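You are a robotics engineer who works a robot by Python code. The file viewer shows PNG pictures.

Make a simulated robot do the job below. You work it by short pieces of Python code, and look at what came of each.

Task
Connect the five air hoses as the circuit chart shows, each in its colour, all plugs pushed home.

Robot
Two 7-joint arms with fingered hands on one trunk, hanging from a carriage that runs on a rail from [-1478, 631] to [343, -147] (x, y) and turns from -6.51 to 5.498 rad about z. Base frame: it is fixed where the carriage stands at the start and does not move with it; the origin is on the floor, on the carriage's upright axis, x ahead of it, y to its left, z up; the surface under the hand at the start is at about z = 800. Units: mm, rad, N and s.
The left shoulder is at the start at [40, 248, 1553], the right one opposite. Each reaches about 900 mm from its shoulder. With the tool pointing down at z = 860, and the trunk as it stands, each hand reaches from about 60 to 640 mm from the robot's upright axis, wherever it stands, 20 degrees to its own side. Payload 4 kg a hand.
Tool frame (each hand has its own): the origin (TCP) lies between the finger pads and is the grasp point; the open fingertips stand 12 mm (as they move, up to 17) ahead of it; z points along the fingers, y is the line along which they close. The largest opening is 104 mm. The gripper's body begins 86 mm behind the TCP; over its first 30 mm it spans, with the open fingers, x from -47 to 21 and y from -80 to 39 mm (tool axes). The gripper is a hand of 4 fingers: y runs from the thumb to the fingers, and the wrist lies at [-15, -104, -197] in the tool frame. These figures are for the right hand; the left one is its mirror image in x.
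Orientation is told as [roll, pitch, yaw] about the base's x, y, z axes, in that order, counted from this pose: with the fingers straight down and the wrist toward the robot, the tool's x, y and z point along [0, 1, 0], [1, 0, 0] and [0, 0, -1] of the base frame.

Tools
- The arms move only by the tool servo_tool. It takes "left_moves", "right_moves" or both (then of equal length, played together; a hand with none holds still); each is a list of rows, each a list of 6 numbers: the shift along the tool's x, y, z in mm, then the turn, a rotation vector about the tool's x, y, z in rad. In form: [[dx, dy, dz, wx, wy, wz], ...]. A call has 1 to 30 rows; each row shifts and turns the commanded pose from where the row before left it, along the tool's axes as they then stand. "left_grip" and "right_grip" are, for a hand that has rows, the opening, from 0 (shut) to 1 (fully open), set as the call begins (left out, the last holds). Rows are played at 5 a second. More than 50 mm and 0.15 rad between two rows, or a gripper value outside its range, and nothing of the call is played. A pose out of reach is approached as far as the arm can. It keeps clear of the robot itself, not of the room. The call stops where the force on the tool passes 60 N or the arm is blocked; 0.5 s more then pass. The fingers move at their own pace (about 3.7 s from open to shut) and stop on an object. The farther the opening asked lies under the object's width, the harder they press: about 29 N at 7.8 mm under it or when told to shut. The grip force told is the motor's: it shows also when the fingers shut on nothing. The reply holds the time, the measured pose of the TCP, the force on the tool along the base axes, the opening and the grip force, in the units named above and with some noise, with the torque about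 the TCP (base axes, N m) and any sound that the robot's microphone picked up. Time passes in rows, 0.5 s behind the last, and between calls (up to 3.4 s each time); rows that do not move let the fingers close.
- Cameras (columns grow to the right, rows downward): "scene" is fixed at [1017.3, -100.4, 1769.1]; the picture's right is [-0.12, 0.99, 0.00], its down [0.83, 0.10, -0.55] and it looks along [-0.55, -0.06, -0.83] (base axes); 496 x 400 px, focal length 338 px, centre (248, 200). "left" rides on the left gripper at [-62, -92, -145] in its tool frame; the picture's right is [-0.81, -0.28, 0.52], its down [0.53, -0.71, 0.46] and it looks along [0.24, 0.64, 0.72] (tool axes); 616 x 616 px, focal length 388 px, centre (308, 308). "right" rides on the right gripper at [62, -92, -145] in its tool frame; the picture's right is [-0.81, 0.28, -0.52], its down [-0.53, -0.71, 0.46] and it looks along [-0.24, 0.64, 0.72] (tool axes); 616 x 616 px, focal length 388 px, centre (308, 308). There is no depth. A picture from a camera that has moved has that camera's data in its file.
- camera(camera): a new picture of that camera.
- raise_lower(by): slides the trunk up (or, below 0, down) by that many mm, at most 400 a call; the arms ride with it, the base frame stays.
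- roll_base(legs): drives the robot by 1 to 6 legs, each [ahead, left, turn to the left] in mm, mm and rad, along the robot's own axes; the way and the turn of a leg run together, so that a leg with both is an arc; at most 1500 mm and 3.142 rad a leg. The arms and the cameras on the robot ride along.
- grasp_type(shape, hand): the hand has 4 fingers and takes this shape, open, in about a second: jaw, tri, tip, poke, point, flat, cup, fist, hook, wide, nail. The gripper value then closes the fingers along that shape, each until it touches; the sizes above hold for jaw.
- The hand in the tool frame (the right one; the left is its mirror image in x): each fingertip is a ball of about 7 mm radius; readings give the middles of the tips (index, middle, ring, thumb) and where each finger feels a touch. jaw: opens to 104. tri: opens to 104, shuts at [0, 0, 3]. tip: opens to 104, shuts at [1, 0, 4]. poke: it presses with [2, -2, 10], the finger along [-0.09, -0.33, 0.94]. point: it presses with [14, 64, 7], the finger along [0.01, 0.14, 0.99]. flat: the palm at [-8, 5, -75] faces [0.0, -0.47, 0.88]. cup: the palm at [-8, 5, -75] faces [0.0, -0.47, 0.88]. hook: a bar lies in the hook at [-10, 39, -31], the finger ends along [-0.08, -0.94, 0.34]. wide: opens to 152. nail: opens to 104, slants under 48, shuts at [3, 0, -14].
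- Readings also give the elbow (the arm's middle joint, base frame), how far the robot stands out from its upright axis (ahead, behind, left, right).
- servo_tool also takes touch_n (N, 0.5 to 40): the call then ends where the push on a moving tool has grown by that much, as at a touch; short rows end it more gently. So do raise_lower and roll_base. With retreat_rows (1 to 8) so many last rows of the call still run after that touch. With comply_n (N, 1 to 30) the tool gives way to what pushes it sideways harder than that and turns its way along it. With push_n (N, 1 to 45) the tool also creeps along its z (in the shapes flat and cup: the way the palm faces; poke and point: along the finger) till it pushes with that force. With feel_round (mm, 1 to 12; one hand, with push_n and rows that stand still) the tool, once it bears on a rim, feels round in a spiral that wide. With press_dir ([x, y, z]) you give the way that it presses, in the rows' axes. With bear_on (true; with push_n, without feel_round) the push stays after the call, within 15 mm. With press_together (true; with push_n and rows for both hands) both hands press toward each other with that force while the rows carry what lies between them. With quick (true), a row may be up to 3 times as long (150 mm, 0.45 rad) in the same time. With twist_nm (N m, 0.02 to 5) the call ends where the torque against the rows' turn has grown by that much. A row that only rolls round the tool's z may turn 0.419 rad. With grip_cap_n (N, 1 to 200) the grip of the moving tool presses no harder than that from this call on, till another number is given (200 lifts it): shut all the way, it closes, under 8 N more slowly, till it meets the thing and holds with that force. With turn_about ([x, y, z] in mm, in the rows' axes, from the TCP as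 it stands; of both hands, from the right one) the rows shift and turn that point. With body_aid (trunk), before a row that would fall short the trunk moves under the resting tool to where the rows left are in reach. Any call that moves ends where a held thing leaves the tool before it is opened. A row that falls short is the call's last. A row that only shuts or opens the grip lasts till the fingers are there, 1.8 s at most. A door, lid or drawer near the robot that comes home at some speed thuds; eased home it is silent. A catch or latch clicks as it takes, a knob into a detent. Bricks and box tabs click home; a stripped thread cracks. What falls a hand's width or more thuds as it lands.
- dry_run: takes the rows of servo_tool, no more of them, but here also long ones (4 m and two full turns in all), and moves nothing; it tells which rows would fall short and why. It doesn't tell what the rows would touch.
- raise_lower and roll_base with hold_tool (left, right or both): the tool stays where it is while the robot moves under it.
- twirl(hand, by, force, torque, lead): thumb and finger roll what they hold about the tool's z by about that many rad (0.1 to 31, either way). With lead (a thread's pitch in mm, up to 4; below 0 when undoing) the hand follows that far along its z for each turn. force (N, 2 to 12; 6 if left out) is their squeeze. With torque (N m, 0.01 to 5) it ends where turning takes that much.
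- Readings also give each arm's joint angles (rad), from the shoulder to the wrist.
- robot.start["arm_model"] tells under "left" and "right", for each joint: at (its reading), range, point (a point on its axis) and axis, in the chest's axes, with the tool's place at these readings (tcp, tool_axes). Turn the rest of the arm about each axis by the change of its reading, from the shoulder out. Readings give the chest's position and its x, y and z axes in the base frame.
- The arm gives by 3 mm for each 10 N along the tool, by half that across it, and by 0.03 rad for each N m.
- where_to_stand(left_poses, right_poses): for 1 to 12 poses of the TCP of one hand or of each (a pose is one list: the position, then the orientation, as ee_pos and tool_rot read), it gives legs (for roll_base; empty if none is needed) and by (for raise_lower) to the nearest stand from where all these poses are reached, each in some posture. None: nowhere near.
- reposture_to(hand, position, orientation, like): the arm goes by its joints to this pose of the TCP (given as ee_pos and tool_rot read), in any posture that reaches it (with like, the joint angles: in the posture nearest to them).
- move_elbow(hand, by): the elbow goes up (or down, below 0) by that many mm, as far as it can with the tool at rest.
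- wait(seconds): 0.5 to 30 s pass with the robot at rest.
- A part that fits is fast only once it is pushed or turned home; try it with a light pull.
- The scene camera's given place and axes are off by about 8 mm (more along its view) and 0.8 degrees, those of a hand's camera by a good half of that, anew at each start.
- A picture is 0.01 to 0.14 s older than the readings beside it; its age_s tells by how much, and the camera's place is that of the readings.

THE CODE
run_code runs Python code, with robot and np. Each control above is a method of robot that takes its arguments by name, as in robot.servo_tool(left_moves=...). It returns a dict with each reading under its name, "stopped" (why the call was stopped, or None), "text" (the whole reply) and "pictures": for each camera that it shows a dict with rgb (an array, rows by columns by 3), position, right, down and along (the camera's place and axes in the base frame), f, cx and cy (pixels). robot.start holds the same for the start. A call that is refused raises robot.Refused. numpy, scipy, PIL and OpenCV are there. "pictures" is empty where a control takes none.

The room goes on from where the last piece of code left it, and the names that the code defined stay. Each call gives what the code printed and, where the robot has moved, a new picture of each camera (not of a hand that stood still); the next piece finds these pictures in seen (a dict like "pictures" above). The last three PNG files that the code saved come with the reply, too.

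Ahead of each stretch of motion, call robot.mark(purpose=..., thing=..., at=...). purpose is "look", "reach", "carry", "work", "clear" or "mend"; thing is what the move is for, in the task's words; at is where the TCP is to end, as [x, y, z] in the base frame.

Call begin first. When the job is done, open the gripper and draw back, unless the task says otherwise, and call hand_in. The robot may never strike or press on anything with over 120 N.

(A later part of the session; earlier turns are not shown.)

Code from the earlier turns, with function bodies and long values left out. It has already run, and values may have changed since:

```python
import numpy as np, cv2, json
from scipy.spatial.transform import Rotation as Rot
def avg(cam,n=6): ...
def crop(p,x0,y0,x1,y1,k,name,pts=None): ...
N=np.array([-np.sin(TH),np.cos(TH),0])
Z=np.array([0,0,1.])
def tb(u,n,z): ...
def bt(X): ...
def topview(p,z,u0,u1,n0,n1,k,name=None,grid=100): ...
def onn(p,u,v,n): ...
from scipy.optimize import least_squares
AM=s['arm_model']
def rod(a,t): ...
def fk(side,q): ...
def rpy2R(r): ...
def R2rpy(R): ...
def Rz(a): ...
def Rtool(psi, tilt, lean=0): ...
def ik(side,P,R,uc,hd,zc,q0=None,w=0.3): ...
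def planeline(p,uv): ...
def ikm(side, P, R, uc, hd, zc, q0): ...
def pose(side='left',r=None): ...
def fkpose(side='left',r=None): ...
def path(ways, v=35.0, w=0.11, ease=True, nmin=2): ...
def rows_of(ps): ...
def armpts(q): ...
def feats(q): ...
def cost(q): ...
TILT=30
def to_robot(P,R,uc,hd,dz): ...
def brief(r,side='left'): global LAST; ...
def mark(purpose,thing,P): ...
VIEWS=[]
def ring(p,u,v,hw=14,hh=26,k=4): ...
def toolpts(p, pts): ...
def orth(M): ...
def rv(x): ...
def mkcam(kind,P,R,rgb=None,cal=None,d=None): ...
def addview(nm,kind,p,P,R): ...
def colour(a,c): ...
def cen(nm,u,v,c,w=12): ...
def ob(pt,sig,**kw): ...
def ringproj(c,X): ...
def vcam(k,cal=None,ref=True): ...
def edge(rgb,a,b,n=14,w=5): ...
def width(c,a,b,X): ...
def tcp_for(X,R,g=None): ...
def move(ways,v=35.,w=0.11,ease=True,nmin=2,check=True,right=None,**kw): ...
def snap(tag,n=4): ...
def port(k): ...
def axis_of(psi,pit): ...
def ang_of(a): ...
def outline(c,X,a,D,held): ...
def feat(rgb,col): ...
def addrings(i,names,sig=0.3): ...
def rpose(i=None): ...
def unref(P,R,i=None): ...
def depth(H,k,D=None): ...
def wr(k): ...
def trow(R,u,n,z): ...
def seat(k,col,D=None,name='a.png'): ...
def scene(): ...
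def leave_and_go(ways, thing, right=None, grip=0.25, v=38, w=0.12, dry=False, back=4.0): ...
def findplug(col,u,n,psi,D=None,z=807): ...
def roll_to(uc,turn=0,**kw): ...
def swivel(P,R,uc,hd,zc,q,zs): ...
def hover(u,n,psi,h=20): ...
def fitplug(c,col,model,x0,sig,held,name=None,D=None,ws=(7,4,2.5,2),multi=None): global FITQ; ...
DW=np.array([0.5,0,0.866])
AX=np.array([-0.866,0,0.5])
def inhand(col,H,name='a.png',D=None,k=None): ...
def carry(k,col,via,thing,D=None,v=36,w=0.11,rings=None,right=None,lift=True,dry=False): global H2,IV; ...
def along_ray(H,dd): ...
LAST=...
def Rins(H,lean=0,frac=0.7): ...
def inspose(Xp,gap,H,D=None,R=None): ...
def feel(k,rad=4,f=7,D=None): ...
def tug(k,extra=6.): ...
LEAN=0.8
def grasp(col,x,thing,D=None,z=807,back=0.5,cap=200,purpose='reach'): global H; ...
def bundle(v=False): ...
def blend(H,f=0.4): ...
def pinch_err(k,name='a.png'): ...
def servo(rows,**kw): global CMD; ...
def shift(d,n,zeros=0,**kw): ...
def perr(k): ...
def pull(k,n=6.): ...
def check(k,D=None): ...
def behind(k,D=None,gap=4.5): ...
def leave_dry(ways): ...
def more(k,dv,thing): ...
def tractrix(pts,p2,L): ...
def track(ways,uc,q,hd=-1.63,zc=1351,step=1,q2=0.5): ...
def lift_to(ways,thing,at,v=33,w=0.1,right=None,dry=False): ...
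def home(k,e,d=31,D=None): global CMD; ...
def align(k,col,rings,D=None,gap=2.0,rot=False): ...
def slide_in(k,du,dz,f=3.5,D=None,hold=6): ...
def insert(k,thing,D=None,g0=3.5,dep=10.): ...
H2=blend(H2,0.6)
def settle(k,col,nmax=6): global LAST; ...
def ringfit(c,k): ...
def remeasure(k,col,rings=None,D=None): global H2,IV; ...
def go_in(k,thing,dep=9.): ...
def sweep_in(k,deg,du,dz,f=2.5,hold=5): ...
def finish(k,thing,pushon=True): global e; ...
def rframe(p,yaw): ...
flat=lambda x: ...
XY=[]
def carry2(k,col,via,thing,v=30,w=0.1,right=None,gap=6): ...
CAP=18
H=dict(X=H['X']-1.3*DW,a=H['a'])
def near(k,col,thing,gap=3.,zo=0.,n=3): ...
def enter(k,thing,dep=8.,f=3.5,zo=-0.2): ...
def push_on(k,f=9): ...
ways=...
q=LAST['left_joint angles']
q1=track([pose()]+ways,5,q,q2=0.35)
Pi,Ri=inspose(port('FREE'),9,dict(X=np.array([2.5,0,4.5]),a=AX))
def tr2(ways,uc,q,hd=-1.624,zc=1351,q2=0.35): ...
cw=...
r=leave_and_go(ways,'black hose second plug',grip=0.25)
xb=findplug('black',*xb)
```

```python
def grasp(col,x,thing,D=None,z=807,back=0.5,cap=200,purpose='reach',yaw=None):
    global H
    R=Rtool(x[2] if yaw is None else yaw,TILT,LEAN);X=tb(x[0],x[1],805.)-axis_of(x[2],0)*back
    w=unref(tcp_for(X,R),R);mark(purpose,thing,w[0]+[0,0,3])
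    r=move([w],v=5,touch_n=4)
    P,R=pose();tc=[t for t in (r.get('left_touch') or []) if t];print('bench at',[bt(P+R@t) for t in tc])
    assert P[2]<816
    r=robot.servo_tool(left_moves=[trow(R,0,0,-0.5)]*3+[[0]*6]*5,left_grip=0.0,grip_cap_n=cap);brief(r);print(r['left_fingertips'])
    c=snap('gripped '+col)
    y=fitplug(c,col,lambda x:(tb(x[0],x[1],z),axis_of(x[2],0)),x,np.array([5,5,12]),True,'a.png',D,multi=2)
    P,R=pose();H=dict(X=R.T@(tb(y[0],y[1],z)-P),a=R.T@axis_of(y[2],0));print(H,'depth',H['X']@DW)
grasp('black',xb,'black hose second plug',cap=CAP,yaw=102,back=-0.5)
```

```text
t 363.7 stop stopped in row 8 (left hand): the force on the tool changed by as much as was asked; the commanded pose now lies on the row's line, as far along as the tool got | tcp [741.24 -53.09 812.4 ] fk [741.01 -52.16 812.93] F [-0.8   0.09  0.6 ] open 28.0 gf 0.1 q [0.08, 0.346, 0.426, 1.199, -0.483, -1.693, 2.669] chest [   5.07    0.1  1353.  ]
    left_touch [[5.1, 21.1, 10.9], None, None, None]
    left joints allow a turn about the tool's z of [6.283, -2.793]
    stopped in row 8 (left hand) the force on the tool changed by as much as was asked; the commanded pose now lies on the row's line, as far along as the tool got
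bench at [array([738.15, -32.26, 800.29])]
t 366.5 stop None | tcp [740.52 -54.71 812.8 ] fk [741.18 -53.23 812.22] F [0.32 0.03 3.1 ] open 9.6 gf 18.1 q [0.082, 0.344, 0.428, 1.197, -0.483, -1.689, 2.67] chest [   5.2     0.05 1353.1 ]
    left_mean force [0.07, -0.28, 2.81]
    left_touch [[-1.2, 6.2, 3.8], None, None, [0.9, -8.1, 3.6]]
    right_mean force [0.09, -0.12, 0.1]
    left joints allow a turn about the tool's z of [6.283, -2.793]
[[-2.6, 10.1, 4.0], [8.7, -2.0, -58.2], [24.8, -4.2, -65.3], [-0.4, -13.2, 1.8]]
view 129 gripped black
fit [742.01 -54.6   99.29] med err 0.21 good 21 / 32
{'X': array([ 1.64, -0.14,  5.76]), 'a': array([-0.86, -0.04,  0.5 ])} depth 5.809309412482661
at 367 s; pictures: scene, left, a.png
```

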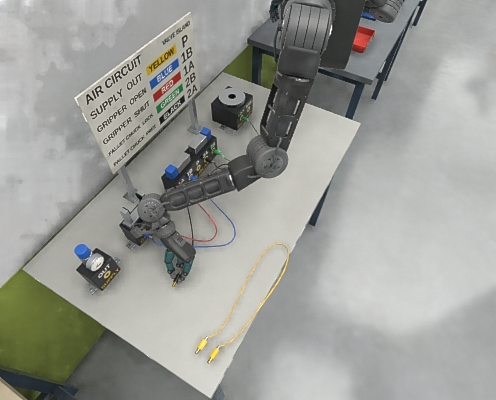

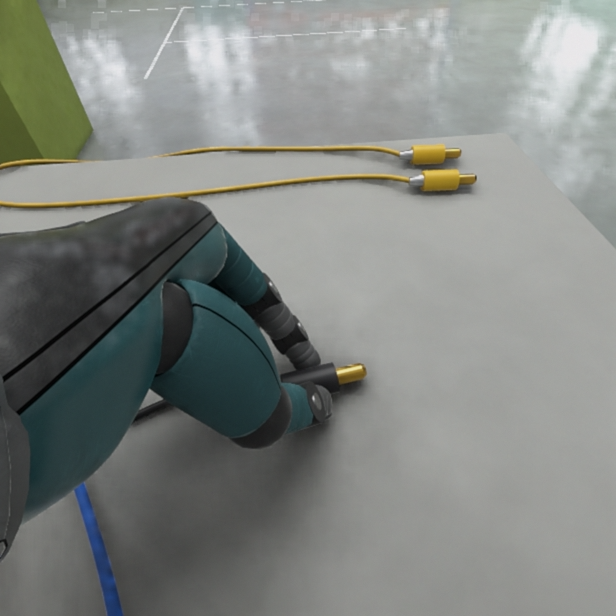

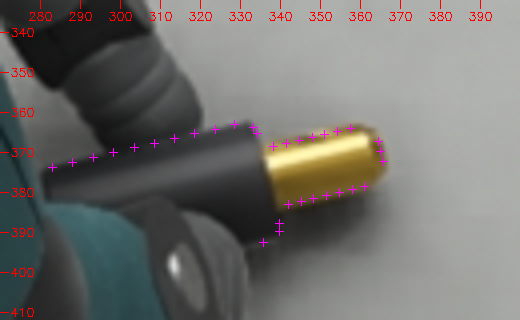

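```python
k='FREE';col='black';thing='black hose plug to CHUCK FREE'
P,R=pose()
Pi,Ri=inspose(port(k),9,dict(X=H['X']+DW*0.3,a=np.array([-.88,-0.04,.474])))
r=lift_to([(P+tb(-5,14,22),R),(tb(690,30,835),Rtool(92,TILT,LEAN)),(tb(570,60,835),Rtool(76,TILT,LEAN)),(tb(450,22,842),Rtool(59,TILT,LEAN)),(tb(370,-15,860),Rtool(47,TILT,LEAN))],thing,tb(370,-15,860),v=26)
print(r['left_fingertips'])
cs=scene();topview(cs,805,-60,960,-300,220,1.2,'top.png',100)
```

```text
22 rows every row is in reach

t 371.5 stop None | tcp [370.7  -10.96 859.7 ] fk [370.99 -10.11 860.12] F [-1.08  0.74 -0.5 ] open 10.7 gf 8.3 q [-1.052, 0.202, -0.239, 2.293, -0.899, -1.473, 2.726] chest [   5.08    0.32 1353.3 ]
    left_touch [[-0.6, 5.2, 5.3], None, None, [-0.1, -7.8, 3.6]]
    left joints allow a turn about the tool's z of [4.014, -1.047]
[ 214.21  314.42 1166.7 ]
[[-1.4, 11.1, 3.5], [8.7, -2.0, -58.2], [24.8, -4.2, -65.3], [-1.1, -13.2, 3.2]]
at 371 s; pictures: scene, left, top.png
```

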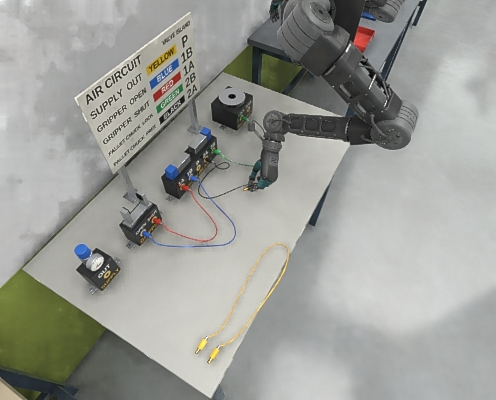

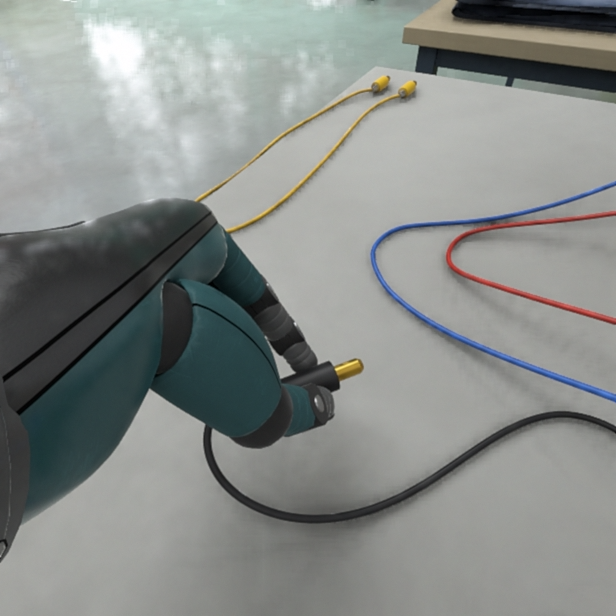

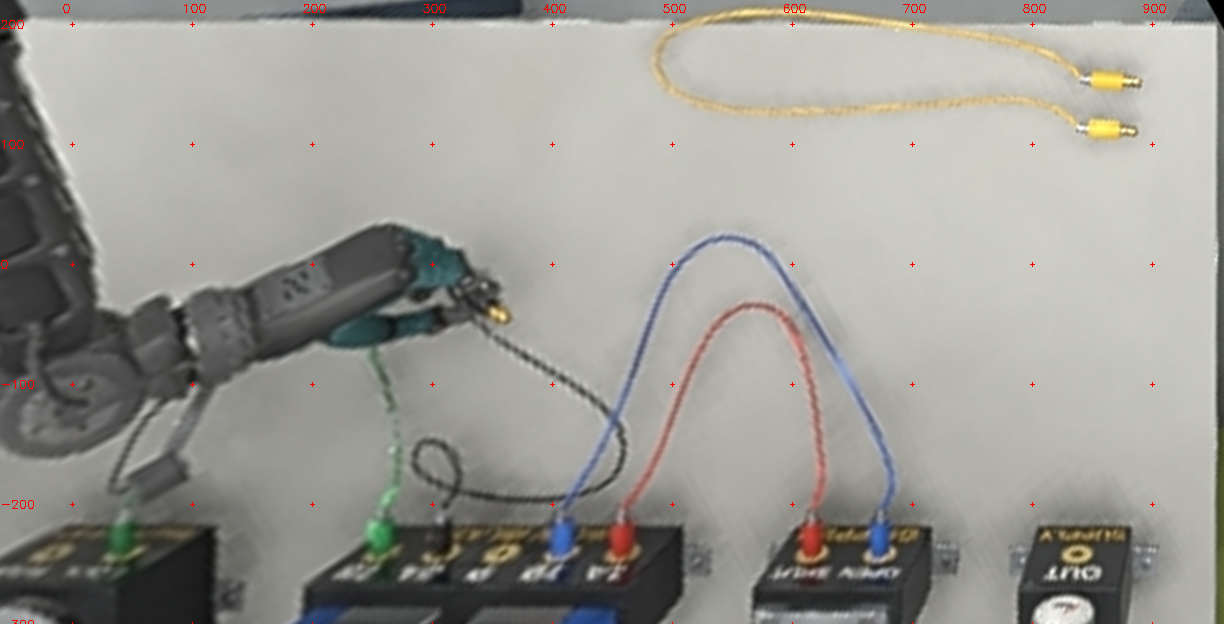

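```python
cw=[(tb(290,-48,905),Rtool(36,TILT,LEAN)),(tb(170,-72,922),Rtool(20,TILT,LEAN)),(tb(65,-105,902),Rtool(6,TILT,LEAN)),(Pi+N*28+Z*8,Ri),(Pi,Ri)]
track([pose()]+cw,5,LAST['left_joint angles'],q2=0.35)
mark('carry',thing,Pi)
r=move(cw,v=24,w=0.08)
print(r['left_fingertips'],bt(r['left_elbow']))
cs=scene();topview(cs,805,-60,960,-300,220,1.2,'top.png',100)
if not r['stopped']:
    settle(k,col);remeasure(k,col)
```

```text
max step 0.11  min margin 0.09  min|q6| 1.51 err 0.0 [-0.59 -0.08 -1.05  1.71 -1.34 -1.6   2.47]
t 376.2 stop None | tcp [  23.47 -185.28  853.3 ] fk [  24.32 -185.17  853.61] F [ 0.89  0.71 -0.5 ] open 10.0 gf 8.3 q [-0.478, -0.03, -1.145, 1.716, -1.22, -1.7, 2.494] chest [   5.03    0.19 1353.2 ]
    left_touch [[-1.1, 7.1, 5.9], None, None, [-0.8, -7.8, 3.2]]
    left joints allow a turn about the tool's z of [6.283, -0.175]
[[-1.4, 11.1, 3.5], [8.7, -2.0, -58.2], [24.8, -4.2, -65.3], [-1.1, -13.2, 3.2]] [ 167.57  164.45 1062.1 ]
view 130 w
376.7 [-22.74   1.46  19.3 ] 8.4 [-1.1, -13.2, 3.2]
view 131 w
377.2 [-22.77   1.34  19.17] 7.9 [-1.1, -13.2, 3.2]
view 132 pre FREE
ring offset [0.5 0.5] pose fix [0.24 0.18 0.18]
fit [-0.36  0.27  1.48  4.25 -0.19] med err 0.18 good 32 / 32
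plug psi,pitch [5.9 0.2] tip [  25.98 -214.28  847.57]
port [  24.48 -219.65  843.87] tip-port [1.5  5.37 3.7 ]
{'X': array([ 2.09, -0.67,  5.81]), 'a': array([-0.88,  0.07,  0.48])}
at 377 s; pictures: scene, left, top.png, a.png
```

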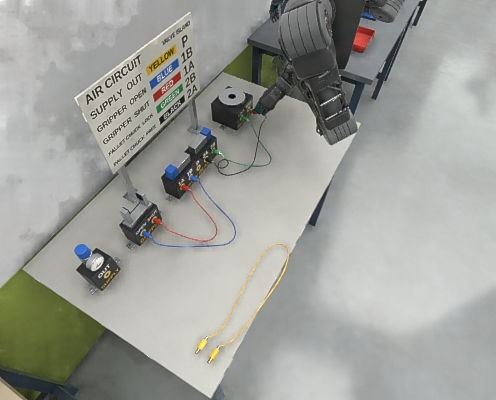

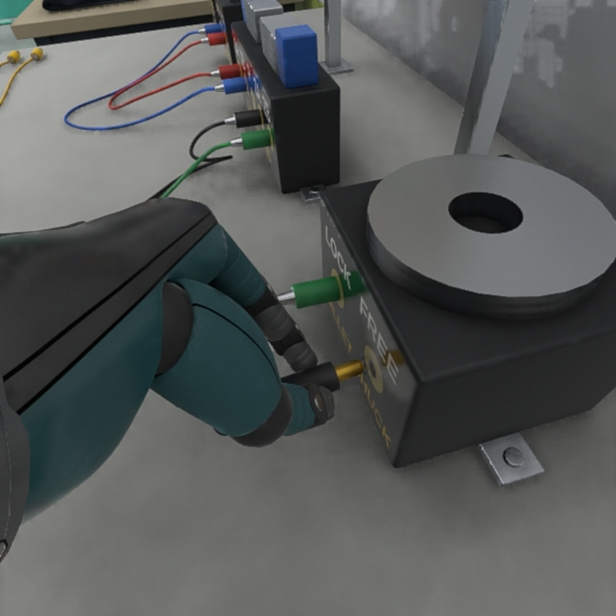

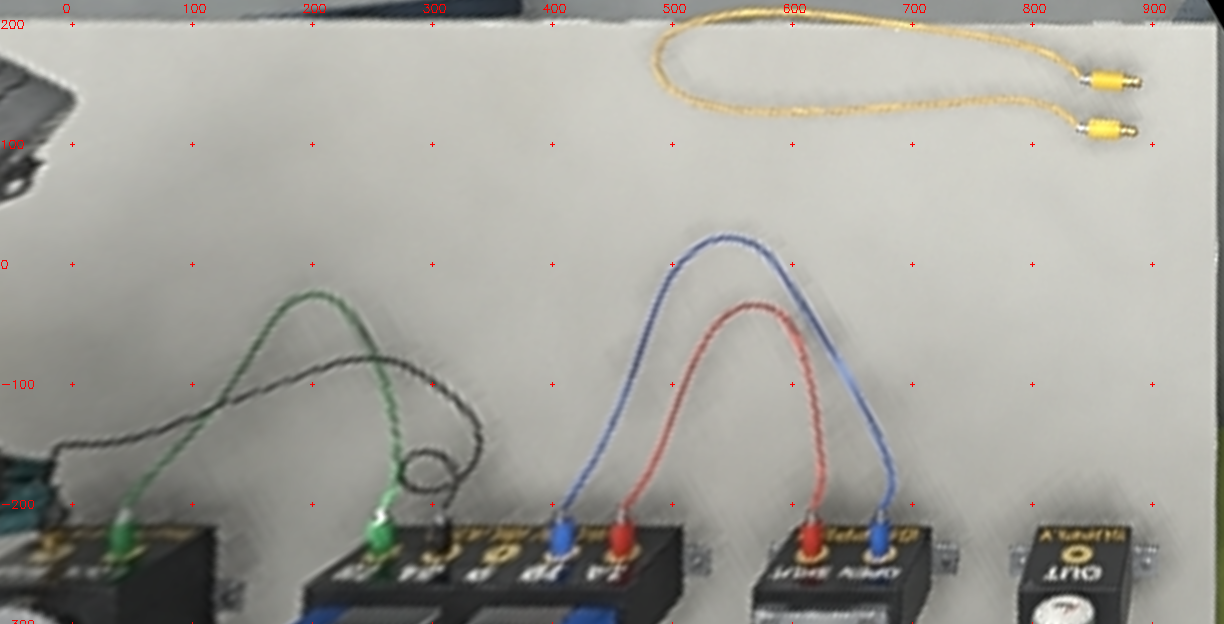

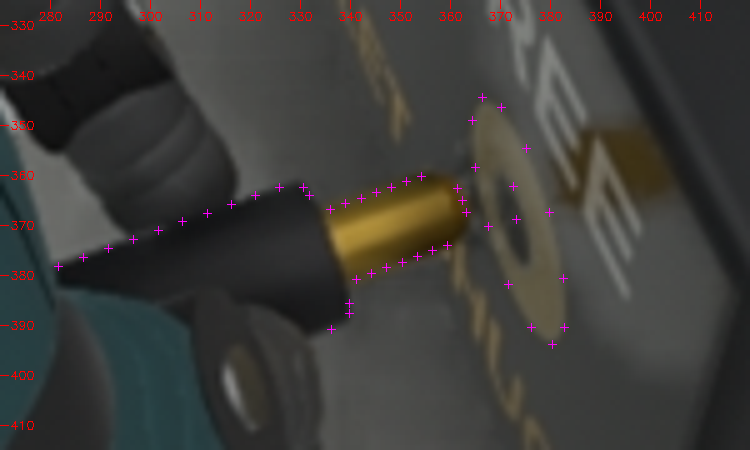

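```python
def near(k,col,thing,gap=3.,zo=0.,n=3,dpsi=0.,**kw):
    P,R=pose();e=depth(H2,k);print('before',e)
    t=H2['X']+H2['a']*28.27;R2=Rz(np.radians(dpsi))@R;P2=P+R@t-R2@t+tb(-e[0],gap-e[1],zo-e[2])
    mark('carry',thing,P2)
    r=servo(rows_of(path([(P,R),(P2,R2)],ease=False,nmin=n)),touch_n=3,**kw);print(r['left_fingertips'])
    if kw: settle(k,col)
    remeasure(k,col);print('now',depth(H2,k))
near(k,col,thing,gap=3,dpsi=-2.5,left_grip=0.0,grip_cap_n=CAP)
```

```text
before [1.5  5.37 3.7 ]
t 378.3 stop None | tcp [  23.32 -186.21  849.9 ] fk [  24.76 -186.11  849.1 ] F [-1.09  0.51  0.5 ] open 10.0 gf 8.2 q [-0.473, -0.01, -1.147, 1.721, -1.21, -1.672, 2.477] chest [   4.98    0.06 1353.2 ]
    left_touch [[-0.5, 7.0, 4.5], None, None, [0.1, -7.6, 3.1]]
    left joints allow a turn about the tool's z of [6.283, -0.349]
[[-1.4, 11.1, 3.5], [8.7, -2.0, -58.2], [24.8, -4.2, -65.3], [-1.1, -13.2, 3.2]]
view 133 w
378.8 [-22.65   1.57  19.45] 8.4 [-1.1, -13.2, 3.2]
view 134 w
379.3 [-22.55   1.78  19.78] 7.8 [-1.1, -13.2, 3.2]
view 135 pre FREE
ring offset [-0.5  1.5] pose fix [ 0.45 -0.43  0.47]
fit [-0.26  0.49  0.89  4.53 -0.31] med err 0.19 good 32 / 32
plug psi,pitch [ 3.9 -0.4] tip [  24.99 -215.65  843.95]
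port [  24.48 -219.65  843.87] tip-port [0.51 4.   0.08]
{'X': array([ 2.11, -0.46,  6.06]), 'a': array([-0.87,  0.08,  0.48])}
now [0.51 4.   0.08]
at 379 s; pictures: scene, left, a.png
```

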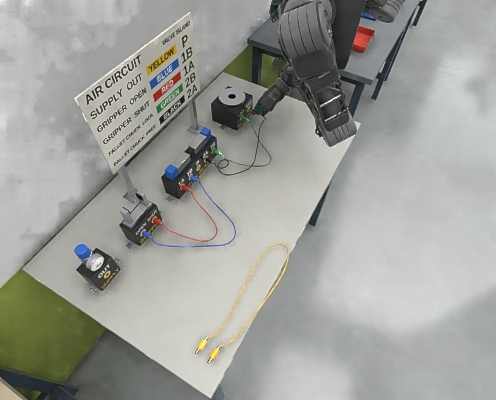

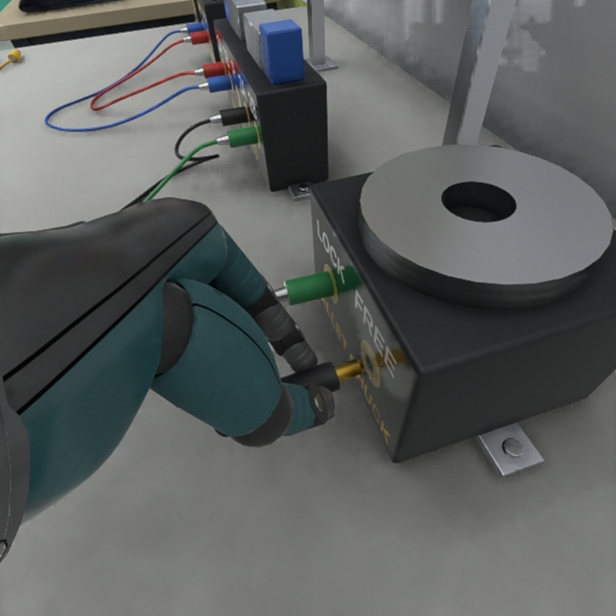

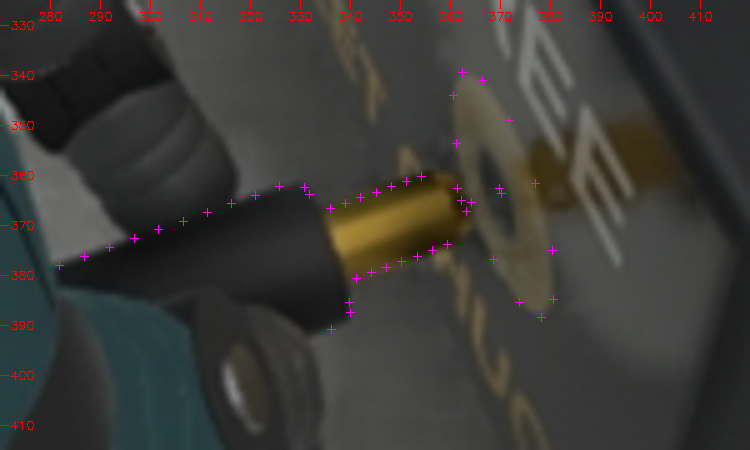

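```python
d=enter(k,thing)
```

```text
t 381.0 stop stopped in row 6 (left hand): the force on the tool changed by as much as was asked; the commanded pose now lies on the row's line, as far along as the tool got | tcp [  25.21 -191.38  848.1 ] fk [  24.73 -191.22  849.27] F [0.53 2.84 0.4 ] open 9.2 gf 13.4 q [-0.466, -0.021, -1.14, 1.714, -1.208, -1.67, 2.471] chest [   4.99    0.28 1353.2 ]
    left_touch [[-1.1, 6.8, 5.4], None, None, [0.2, -7.2, 2.9]]
    left joints allow a turn about the tool's z of [6.283, -0.175]
    stopped in row 6 (left hand) the force on the tool changed by as much as was asked; the commanded pose now lies on the row's line, as far along as the tool got
depth [ 2.61 -1.42 -1.82] [[-1.4, 11.1, 3.5], [8.7, -2.0, -58.2], [24.8, -4.2, -65.3], [-0.2, -12.4, 1.8]]
view 136 in FREE
at 381 s; pictures: scene, left, c.png
```

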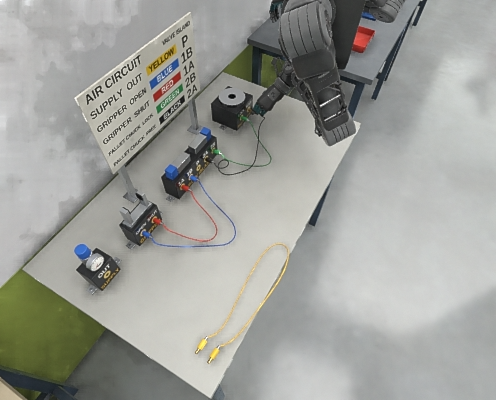

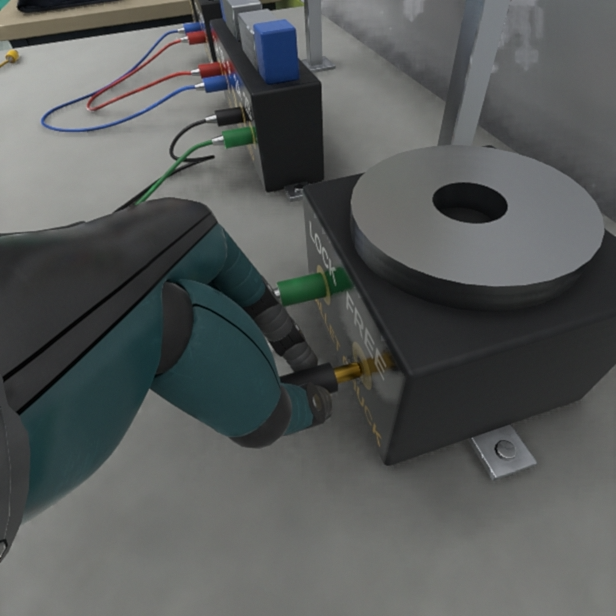

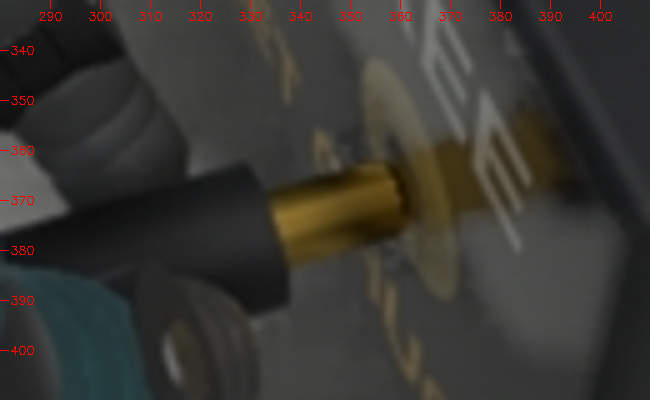

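```python
remeasure(k,col)
crop(vcam(len(VIEWS)-1),330,338,400,394,12,'b.png')
```

```text
view 137 pre FREE
ring offset [-0.75 -1.  ] pose fix [-0.45 -0.22 -0.34]
fit [-1.16  0.44 -0.42  1.66 -0.2 ] med err 0.2 good 32 / 32
plug psi,pitch [ 1.1 -1.7] tip [  24.92 -220.01  840.66]
port [  24.48 -219.65  843.87] tip-port [ 0.44 -0.36 -3.2 ]
{'X': array([ 2.86, -0.32,  5.56]), 'a': array([-0.86,  0.03,  0.51])}
at 381 s; pictures: a.png, b.png
```

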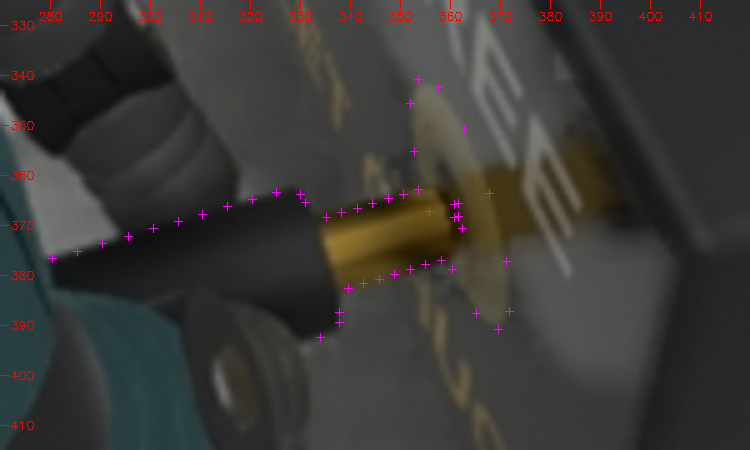

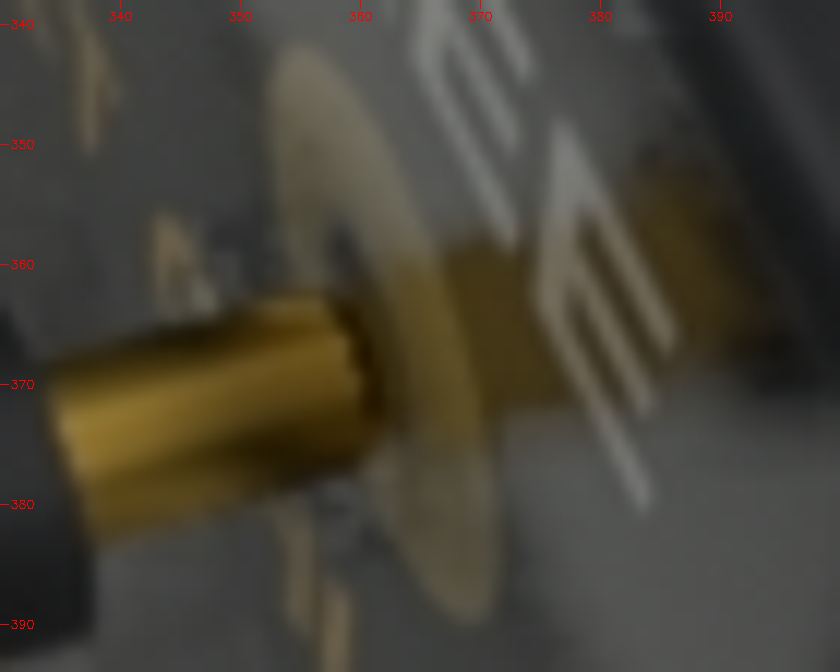

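```python
P,R=pose();mark('work',thing,P+tb(0,-5,3))
d=slide_in(k,-0.3,3.6,f=3.0,hold=5);print(LAST['left_fingertips'])
```

```text
t 383.2 stop None | tcp [  23.44 -194.64  851.3 ] fk [  24.35 -193.46  851.96] F [-0.68  2.1   0.1 ] open 10.5 gf 8.6 q [-0.464, -0.026, -1.14, 1.717, -1.21, -1.674, 2.463] chest [   4.99    0.28 1353.2 ]
    left_mean force [0.97, 0.85, 0.31]
    left_touch [[-1.6, 6.0, 5.3], None, None, [-0.5, -7.7, 3.3]]
    right_mean force [-0.18, 0.09, 0.18]
    left joints allow a turn about the tool's z of [6.283, -0.175]
depth [-1.33 -3.62 -0.  ]
view 138 slid FREE
[[-1.4, 11.1, 3.5], [8.7, -2.0, -58.2], [24.8, -4.2, -65.3], [-0.7, -12.8, 2.9]]
at 383 s; pictures: scene, left, a.png
```

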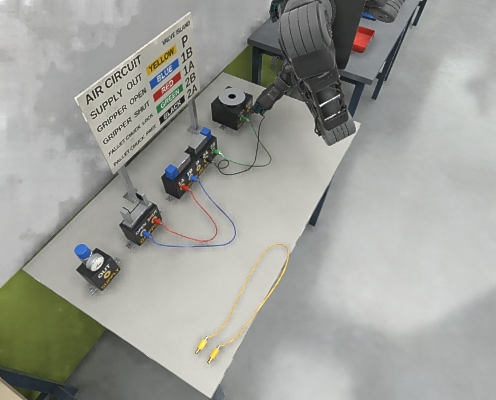

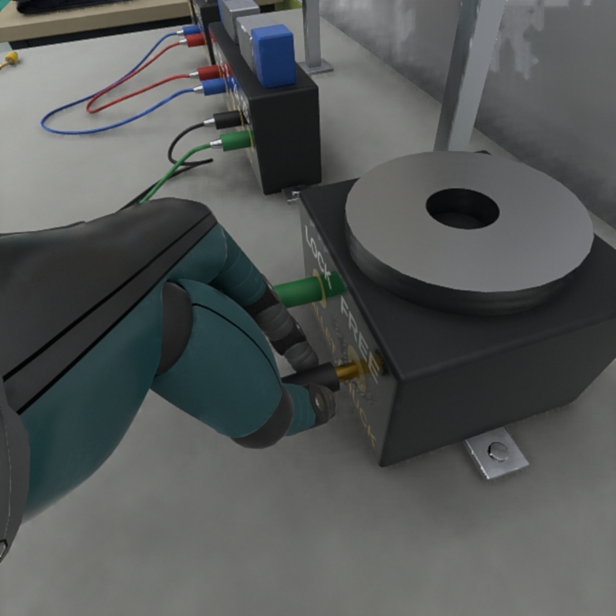

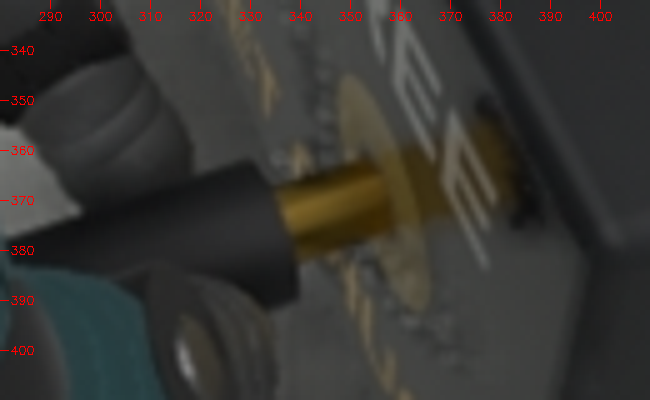

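```python
P,R=pose();mark('work',thing,P+tb(0,-7,0))
CMD=P-N*1.2
d=push_on(k,f=7)
```

```text
t 384.9 stop stopped in row 5 (left hand): the force on the tool changed by as much as was asked; the commanded pose now lies on the row's line, as far along as the tool got | tcp [  24.75 -201.26  851.7 ] fk [  24.84 -200.66  851.96] F [1.53 3.04 1.  ] open 8.3 gf 21.9 q [-0.403, -0.016, -1.173, 1.709, -1.154, -1.716, 2.471] chest [   5.1     0.55 1353.3 ]
    left_touch [[-0.2, 6.6, 5.2], None, None, [1.5, -7.5, 4.5]]
    left joints allow a turn about the tool's z of [6.283, -0.349]
    stopped in row 5 (left hand) the force on the tool changed by as much as was asked; the commanded pose now lies on the row's line, as far along as the tool got
depth [ -0.02 -10.24   0.4 ] [[-1.4, 11.1, 3.5], [8.7, -2.0, -58.2], [24.8, -4.2, -65.3], [0.3, -11.6, 1.6]]
view 139 stop FREE
at 385 s; pictures: scene, left, c.png
```

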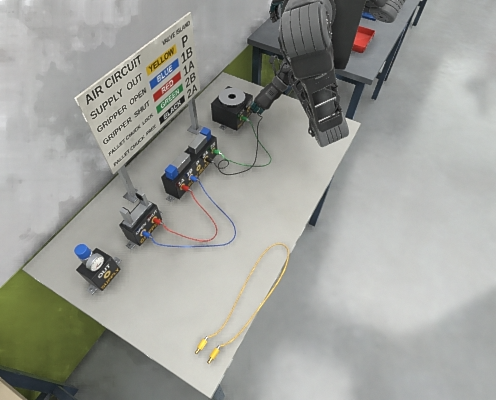

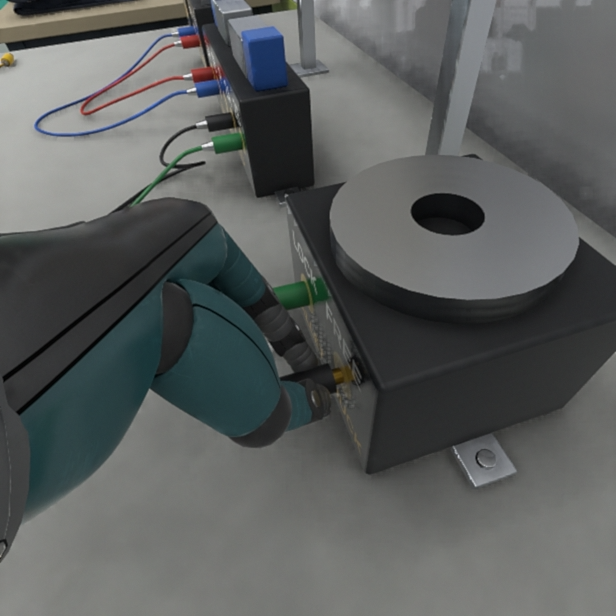

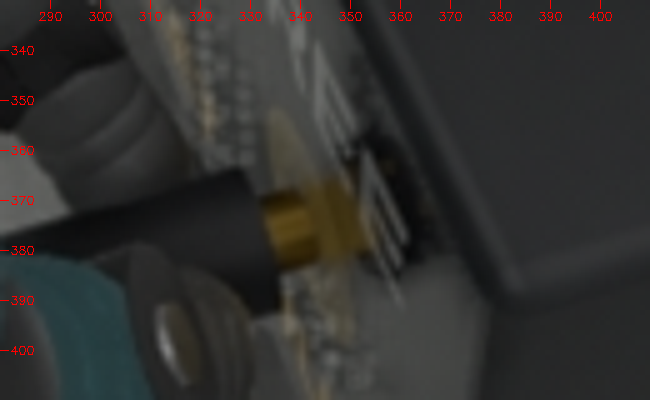

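```python
finish(k,thing,pushon=False)
```

```text
t 387.7 stop None | tcp [  24.63 -180.1   845.4 ] fk [  25.74 -179.87  846.07] F [-0.62  0.17 -0.6 ] open 20.1 gf 0.0 q [-0.436, 0.016, -1.192, 1.707, -1.183, -1.716, 2.529] chest [   4.98    0.06 1353.3 ]
    left joints allow a turn about the tool's z of [6.283, -0.524]
view 140 behind FREE
pinch - port [-0.59 37.59 -1.85]
t 391.9 stop None | tcp [  25.76 -188.1   838.1 ] fk [  27.27 -186.59  838.62] F [ 5.99 33.33 -5.5 ] open 0.2 gf 29.8 q [-0.41, -0.017, -1.168, 1.67, -1.164, -1.709, 2.508] chest [   5.97    5.38 1352.7 ]
    left_mean force [18.63, 28.58, -4.75]
    left_touch [[-3.3, -0.8, -0.6], None, None, None]
    right_mean force [-0.11, -0.37, 0.59]
    left joints allow a turn about the tool's z of [6.283, -0.175]
    heard snap
F [ 5.91 33.6  -4.75] M at hole (Nmm) [ -61.  -41. -113.] tips [-1.2, 0.1, 2.3] [8.0, 3.1, -1.4]
view 141 home FREE
t 394.2 stop None | tcp [  25.29 -200.48  846.1 ] fk [  25.91 -202.29  846.02] F [-0.98  0.01 -0.1 ] open 23.1 gf 0.1 q [-0.412, -0.016, -1.164, 1.686, -1.176, -1.695, 2.508] chest [   4.53   -1.44 1353.1 ]
    left joints allow a turn about the tool's z of [6.283, -0.349]
pinch - port [ 0.06 17.2  -1.14]
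t 397.6 stop None | tcp [  25.62 -199.47  848.6 ] fk [  25.75 -200.61  848.03] F [-0.9  -7.56  1.2 ] open 7.1 gf 29.2 q [-0.419, -0.009, -1.169, 1.696, -1.182, -1.695, 2.51] chest [   4.75   -2.21 1353.  ]
    left_mean force [-3.84, -6.5, 0.13]
    left_touch [[-1.0, 6.2, 4.5], None, None, [-0.9, -8.4, 3.6]]
    right_mean force [0.27, 0.29, -0.39]
    left joints allow a turn about the tool's z of [6.283, -0.349]
F [-0.98 -7.49  0.13] M at hole (Nmm) [26.  0. -4.] tips [-1.1, 9.7, 3.3] [0.6, -13.2, 3.1]
view 142 pull FREE
at 398 s; pictures: scene, left, b.png, a.png
```

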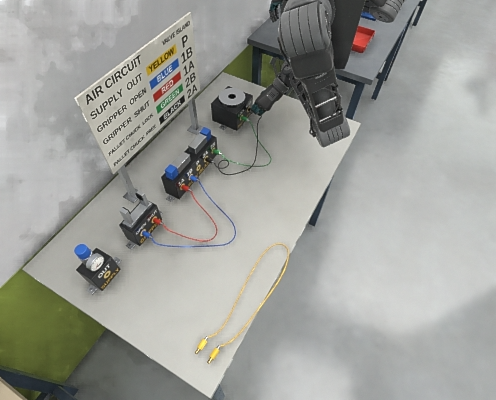

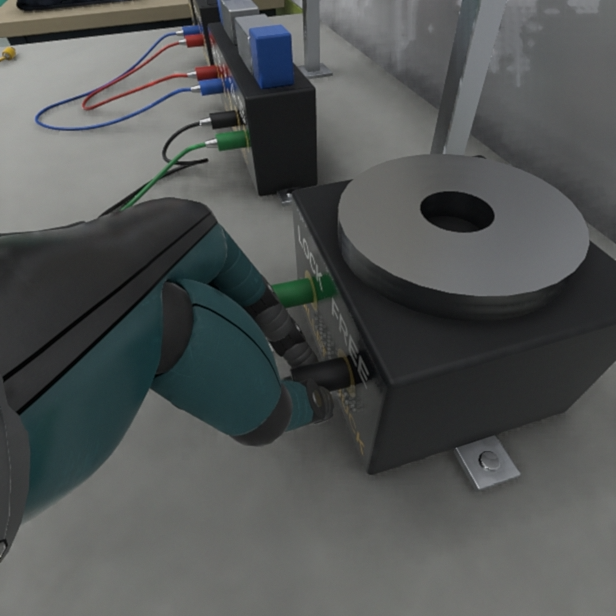

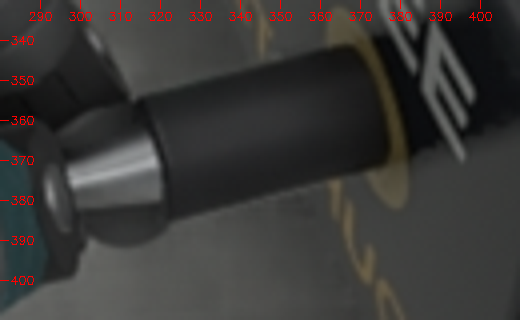

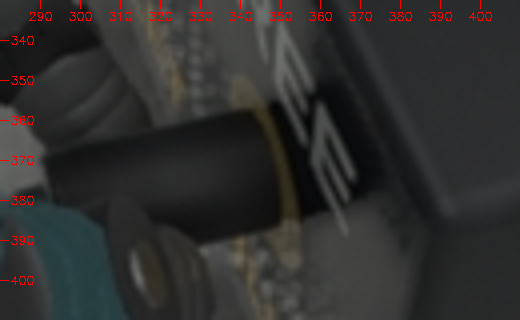

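```python
c=vcam(129)
for x0 in XY: print(fitplug(c,'yellow',lambda x:(tb(x[0],x[1],807),axis_of(x[2],0)),x0,np.array([8,8,10]),False,None,ws=(5,3,2)))
xy=np.array(XY[0],float)
ways=[(tb(105,-125,898),Rtool(10,TILT,LEAN)),(tb(290,-58,900),Rtool(35,TILT,LEAN)),(tb(450,-5,898),Rtool(56,TILT,LEAN)),(tb(700,72,885),Rtool(78,TILT,LEAN)),(tb(835,108,858),Rtool(85,TILT,LEAN)),hover(xy[0],xy[1],xy[2],22)]
q1=track([pose()]+ways,5,LAST['left_joint angles'],q2=0.35)
Pi,Ri=inspose(port('P'),9,dict(X=np.array([2.,0,5.5]),a=AX))
cw=[(tb(800,-5,875),Rtool(68,TILT,LEAN)),(tb(680,-105,905),Rtool(46,TILT,LEAN)),(tb(540,-140,908),Rtool(23,TILT,LEAN)),(tb(405,-145,892),Rtool(4,TILT,LEAN)),(Pi+N*24+Z*8,Ri),(Pi,Ri)]
track([ways[-1]]+cw,5,q1,q2=0.35)
leave_and_go(ways,'yellow hose plug',grip=0.22,v=45,dry=True)
```

```text
fit [857.75 113.49  81.79] med err 0.39 good 34 / 45
[857.75 113.49  81.79]
fit [859.92 153.22  85.12] med err 0.19 good 40 / 45
[859.92 153.22  85.12]
max step 0.16  min margin 0.09  min|q6| 1.27 err 0.0 [-0.33  0.68  0.54  1.15 -0.06 -1.27  2.44]
max step 0.11  min margin 0.13  min|q6| 1.00 err 0.0 [-0.8   0.34 -0.19  2.21 -0.7  -1.02  2.07]
30 rows every row is in reach
at 398 s; pictures: scene
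```

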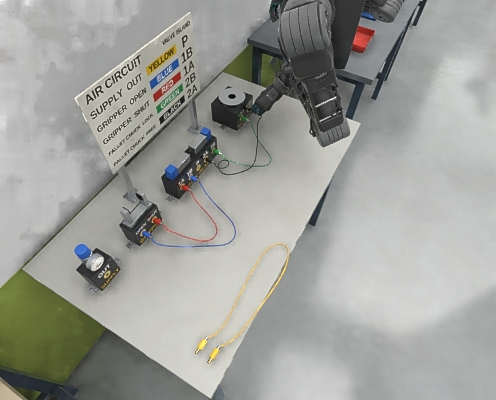

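```python
r=leave_and_go(ways,'yellow hose plug',grip=0.22,v=45)
print(bt(r['left_elbow']))
xy=findplug('yellow',*xy)
cs=scene();topview(cs,805,-60,960,-300,220,1.2,'top.png',100)
```

```text
30 rows every row is in reach

t 404.1 stop None | tcp [857.52 114.34 834.  ] fk [856.32 115.64 834.68] F [-0.64  0.49  0.9 ] open 25.8 gf 0.0 q [-0.288, 0.648, 0.576, 1.147, -0.117, -1.272, 2.4] chest [   3.4    -0.07 1351.8 ]
    left joints allow a turn about the tool's z of [2.094, -1.745]
[ 431.33  164.56 1105.3 ]
view 143 over yellow
fit [858.88 112.56  86.39] med err 0.2 good 26 / 32
at 404 s; pictures: scene, left, a.png, top.png
```

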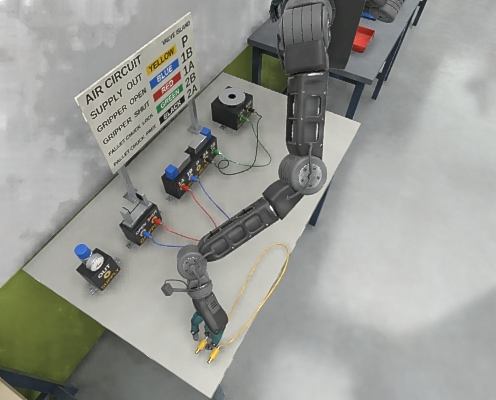

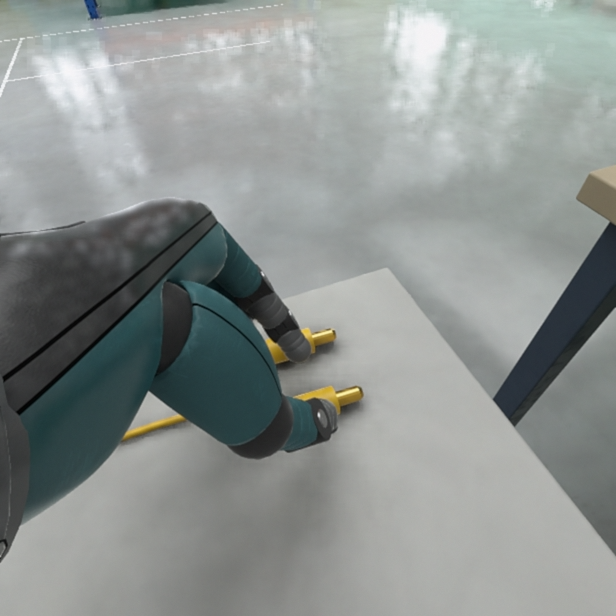

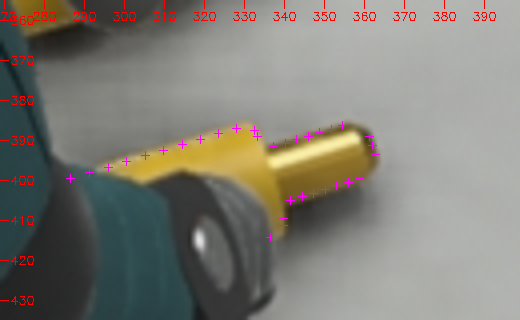

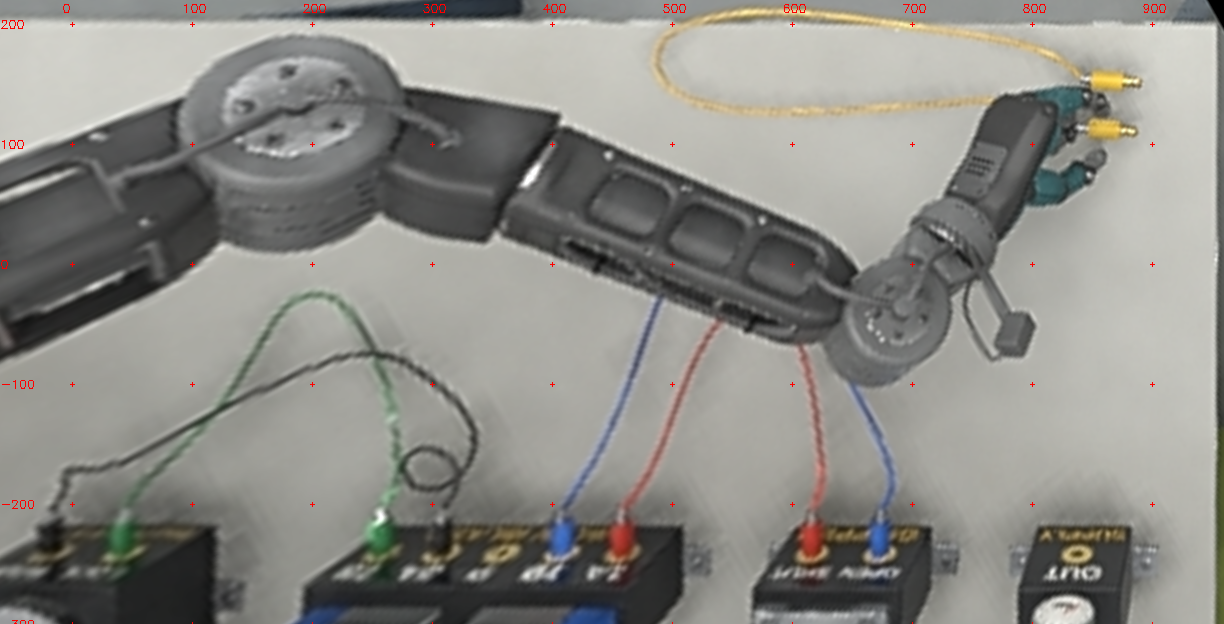

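```python
grasp('yellow',xy,'yellow hose plug',cap=CAP,back=-0.5)
```

```text
t 406.3 stop stopped in row 8 (left hand): the force on the tool changed by as much as was asked; the commanded pose now lies on the row's line, as far along as the tool got | tcp [857.36 113.19 811.2 ] fk [856.14 113.19 811.64] F [-0.24 -0.21 -0.5 ] open 22.0 gf 10.8 q [-0.232, 0.641, 0.546, 1.054, -0.14, -1.218, 2.424] chest [   3.4    -0.07 1351.7 ]
    left_touch [[0.0, 8.2, 3.4], None, None, [-0.7, -5.7, 2.1]]
    left joints allow a turn about the tool's z of [2.094, -1.571]
    stopped in row 8 (left hand) the force on the tool changed by as much as was asked; the commanded pose now lies on the row's line, as far along as the tool got
bench at [array([859.65, 121.19, 808.12]), array([858.58, 107.36, 809.83])]
t 408.4 stop None | tcp [855.44 112.59 811.6 ] fk [855.87 111.91 811.98] F [ 0.98 -0.78  2.9 ] open 12.9 gf 17.9 q [-0.234, 0.637, 0.548, 1.061, -0.141, -1.218, 2.426] chest [   3.81   -0.   1351.8 ]
    left_mean force [-0.24, -0.06, 3.46]
    left_touch [[-5.5, 6.7, 4.4], None, None, [2.1, -7.1, 4.4]]
    right_mean force [0.06, 0.21, -0.13]
    left joints allow a turn about the tool's z of [2.094, -1.571]
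[[-8.5, 10.8, 3.7], [8.5, -2.7, -58.2], [25.9, -3.8, -66.4], [1.8, -9.8, 1.8]]
view 144 gripped yellow
fit [858.76 113.2   54.88] med err 0.51 good 28 / 32
{'X': array([-0.51,  0.94,  5.6 ]), 'a': array([-0.74, -0.51,  0.44])} depth 4.5956527470257
at 409 s; pictures: scene, left, a.png
```

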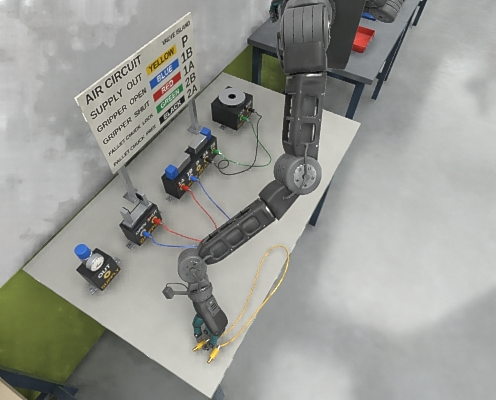

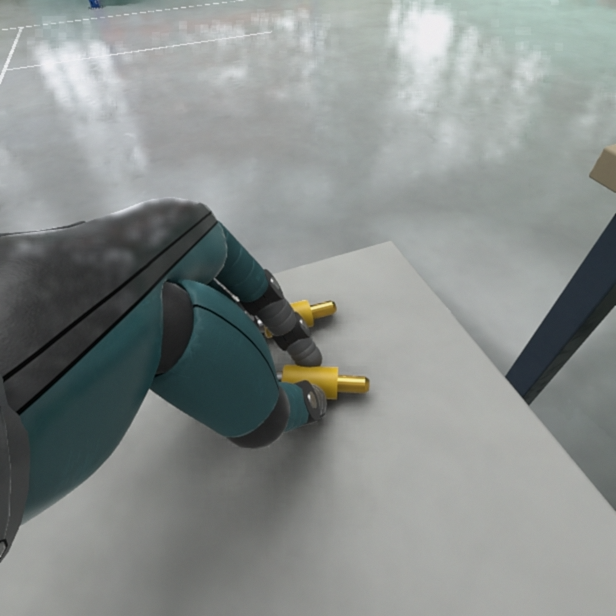

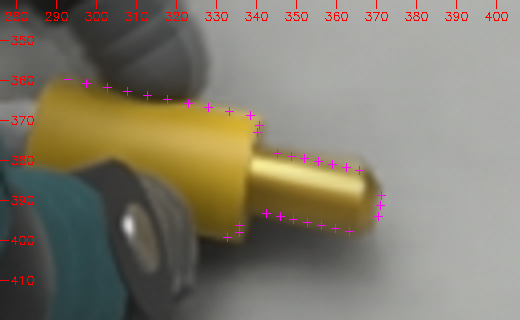

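```python
P,R=pose();R2=Rtool(64,TILT,LEAN);P2=tcp_for(tb(858.3,113.0,810.5),R2)
mark('mend','yellow hose plug',P2)
rows=[[0.]*6]*3+rows_of(path([(P,R),(P+Z*3,R),(P2,R2)],v=5,w=0.1))
r=robot.servo_tool(left_moves=rows,left_grip=0.24);brief(r);print(r['left_fingertips'])
c=snap('over yellow')
xy=fitplug(c,'yellow',lambda x:(tb(x[0],x[1],807),axis_of(x[2],0)),[858.7,113.2,62],np.array([8,8,15]),True,'a.png',ws=(10,7,4,2.5,2),multi=2)
```

```text
t 412.6 stop None | tcp [858.62 113.29 812.9 ] fk [857.28 113.09 812.77] F [0.  0.  0.7] open 26.8 gf 0.0 q [-0.452, 0.635, 0.588, 1.187, -0.033, -0.934, 2.196] chest [   3.4    -0.07 1351.8 ]
    left joints allow a turn about the tool's z of [1.047, -1.571]
[[0.4, 20.2, 3.3], [8.7, -3.1, -46.9], [25.2, -7.2, -54.2], [0.0, -20.6, 2.6]]
view 145 over yellow
fit [862.09 113.28  88.88] med err 0.25 good 28 / 32
at 413 s; pictures: scene, left, a.png
```

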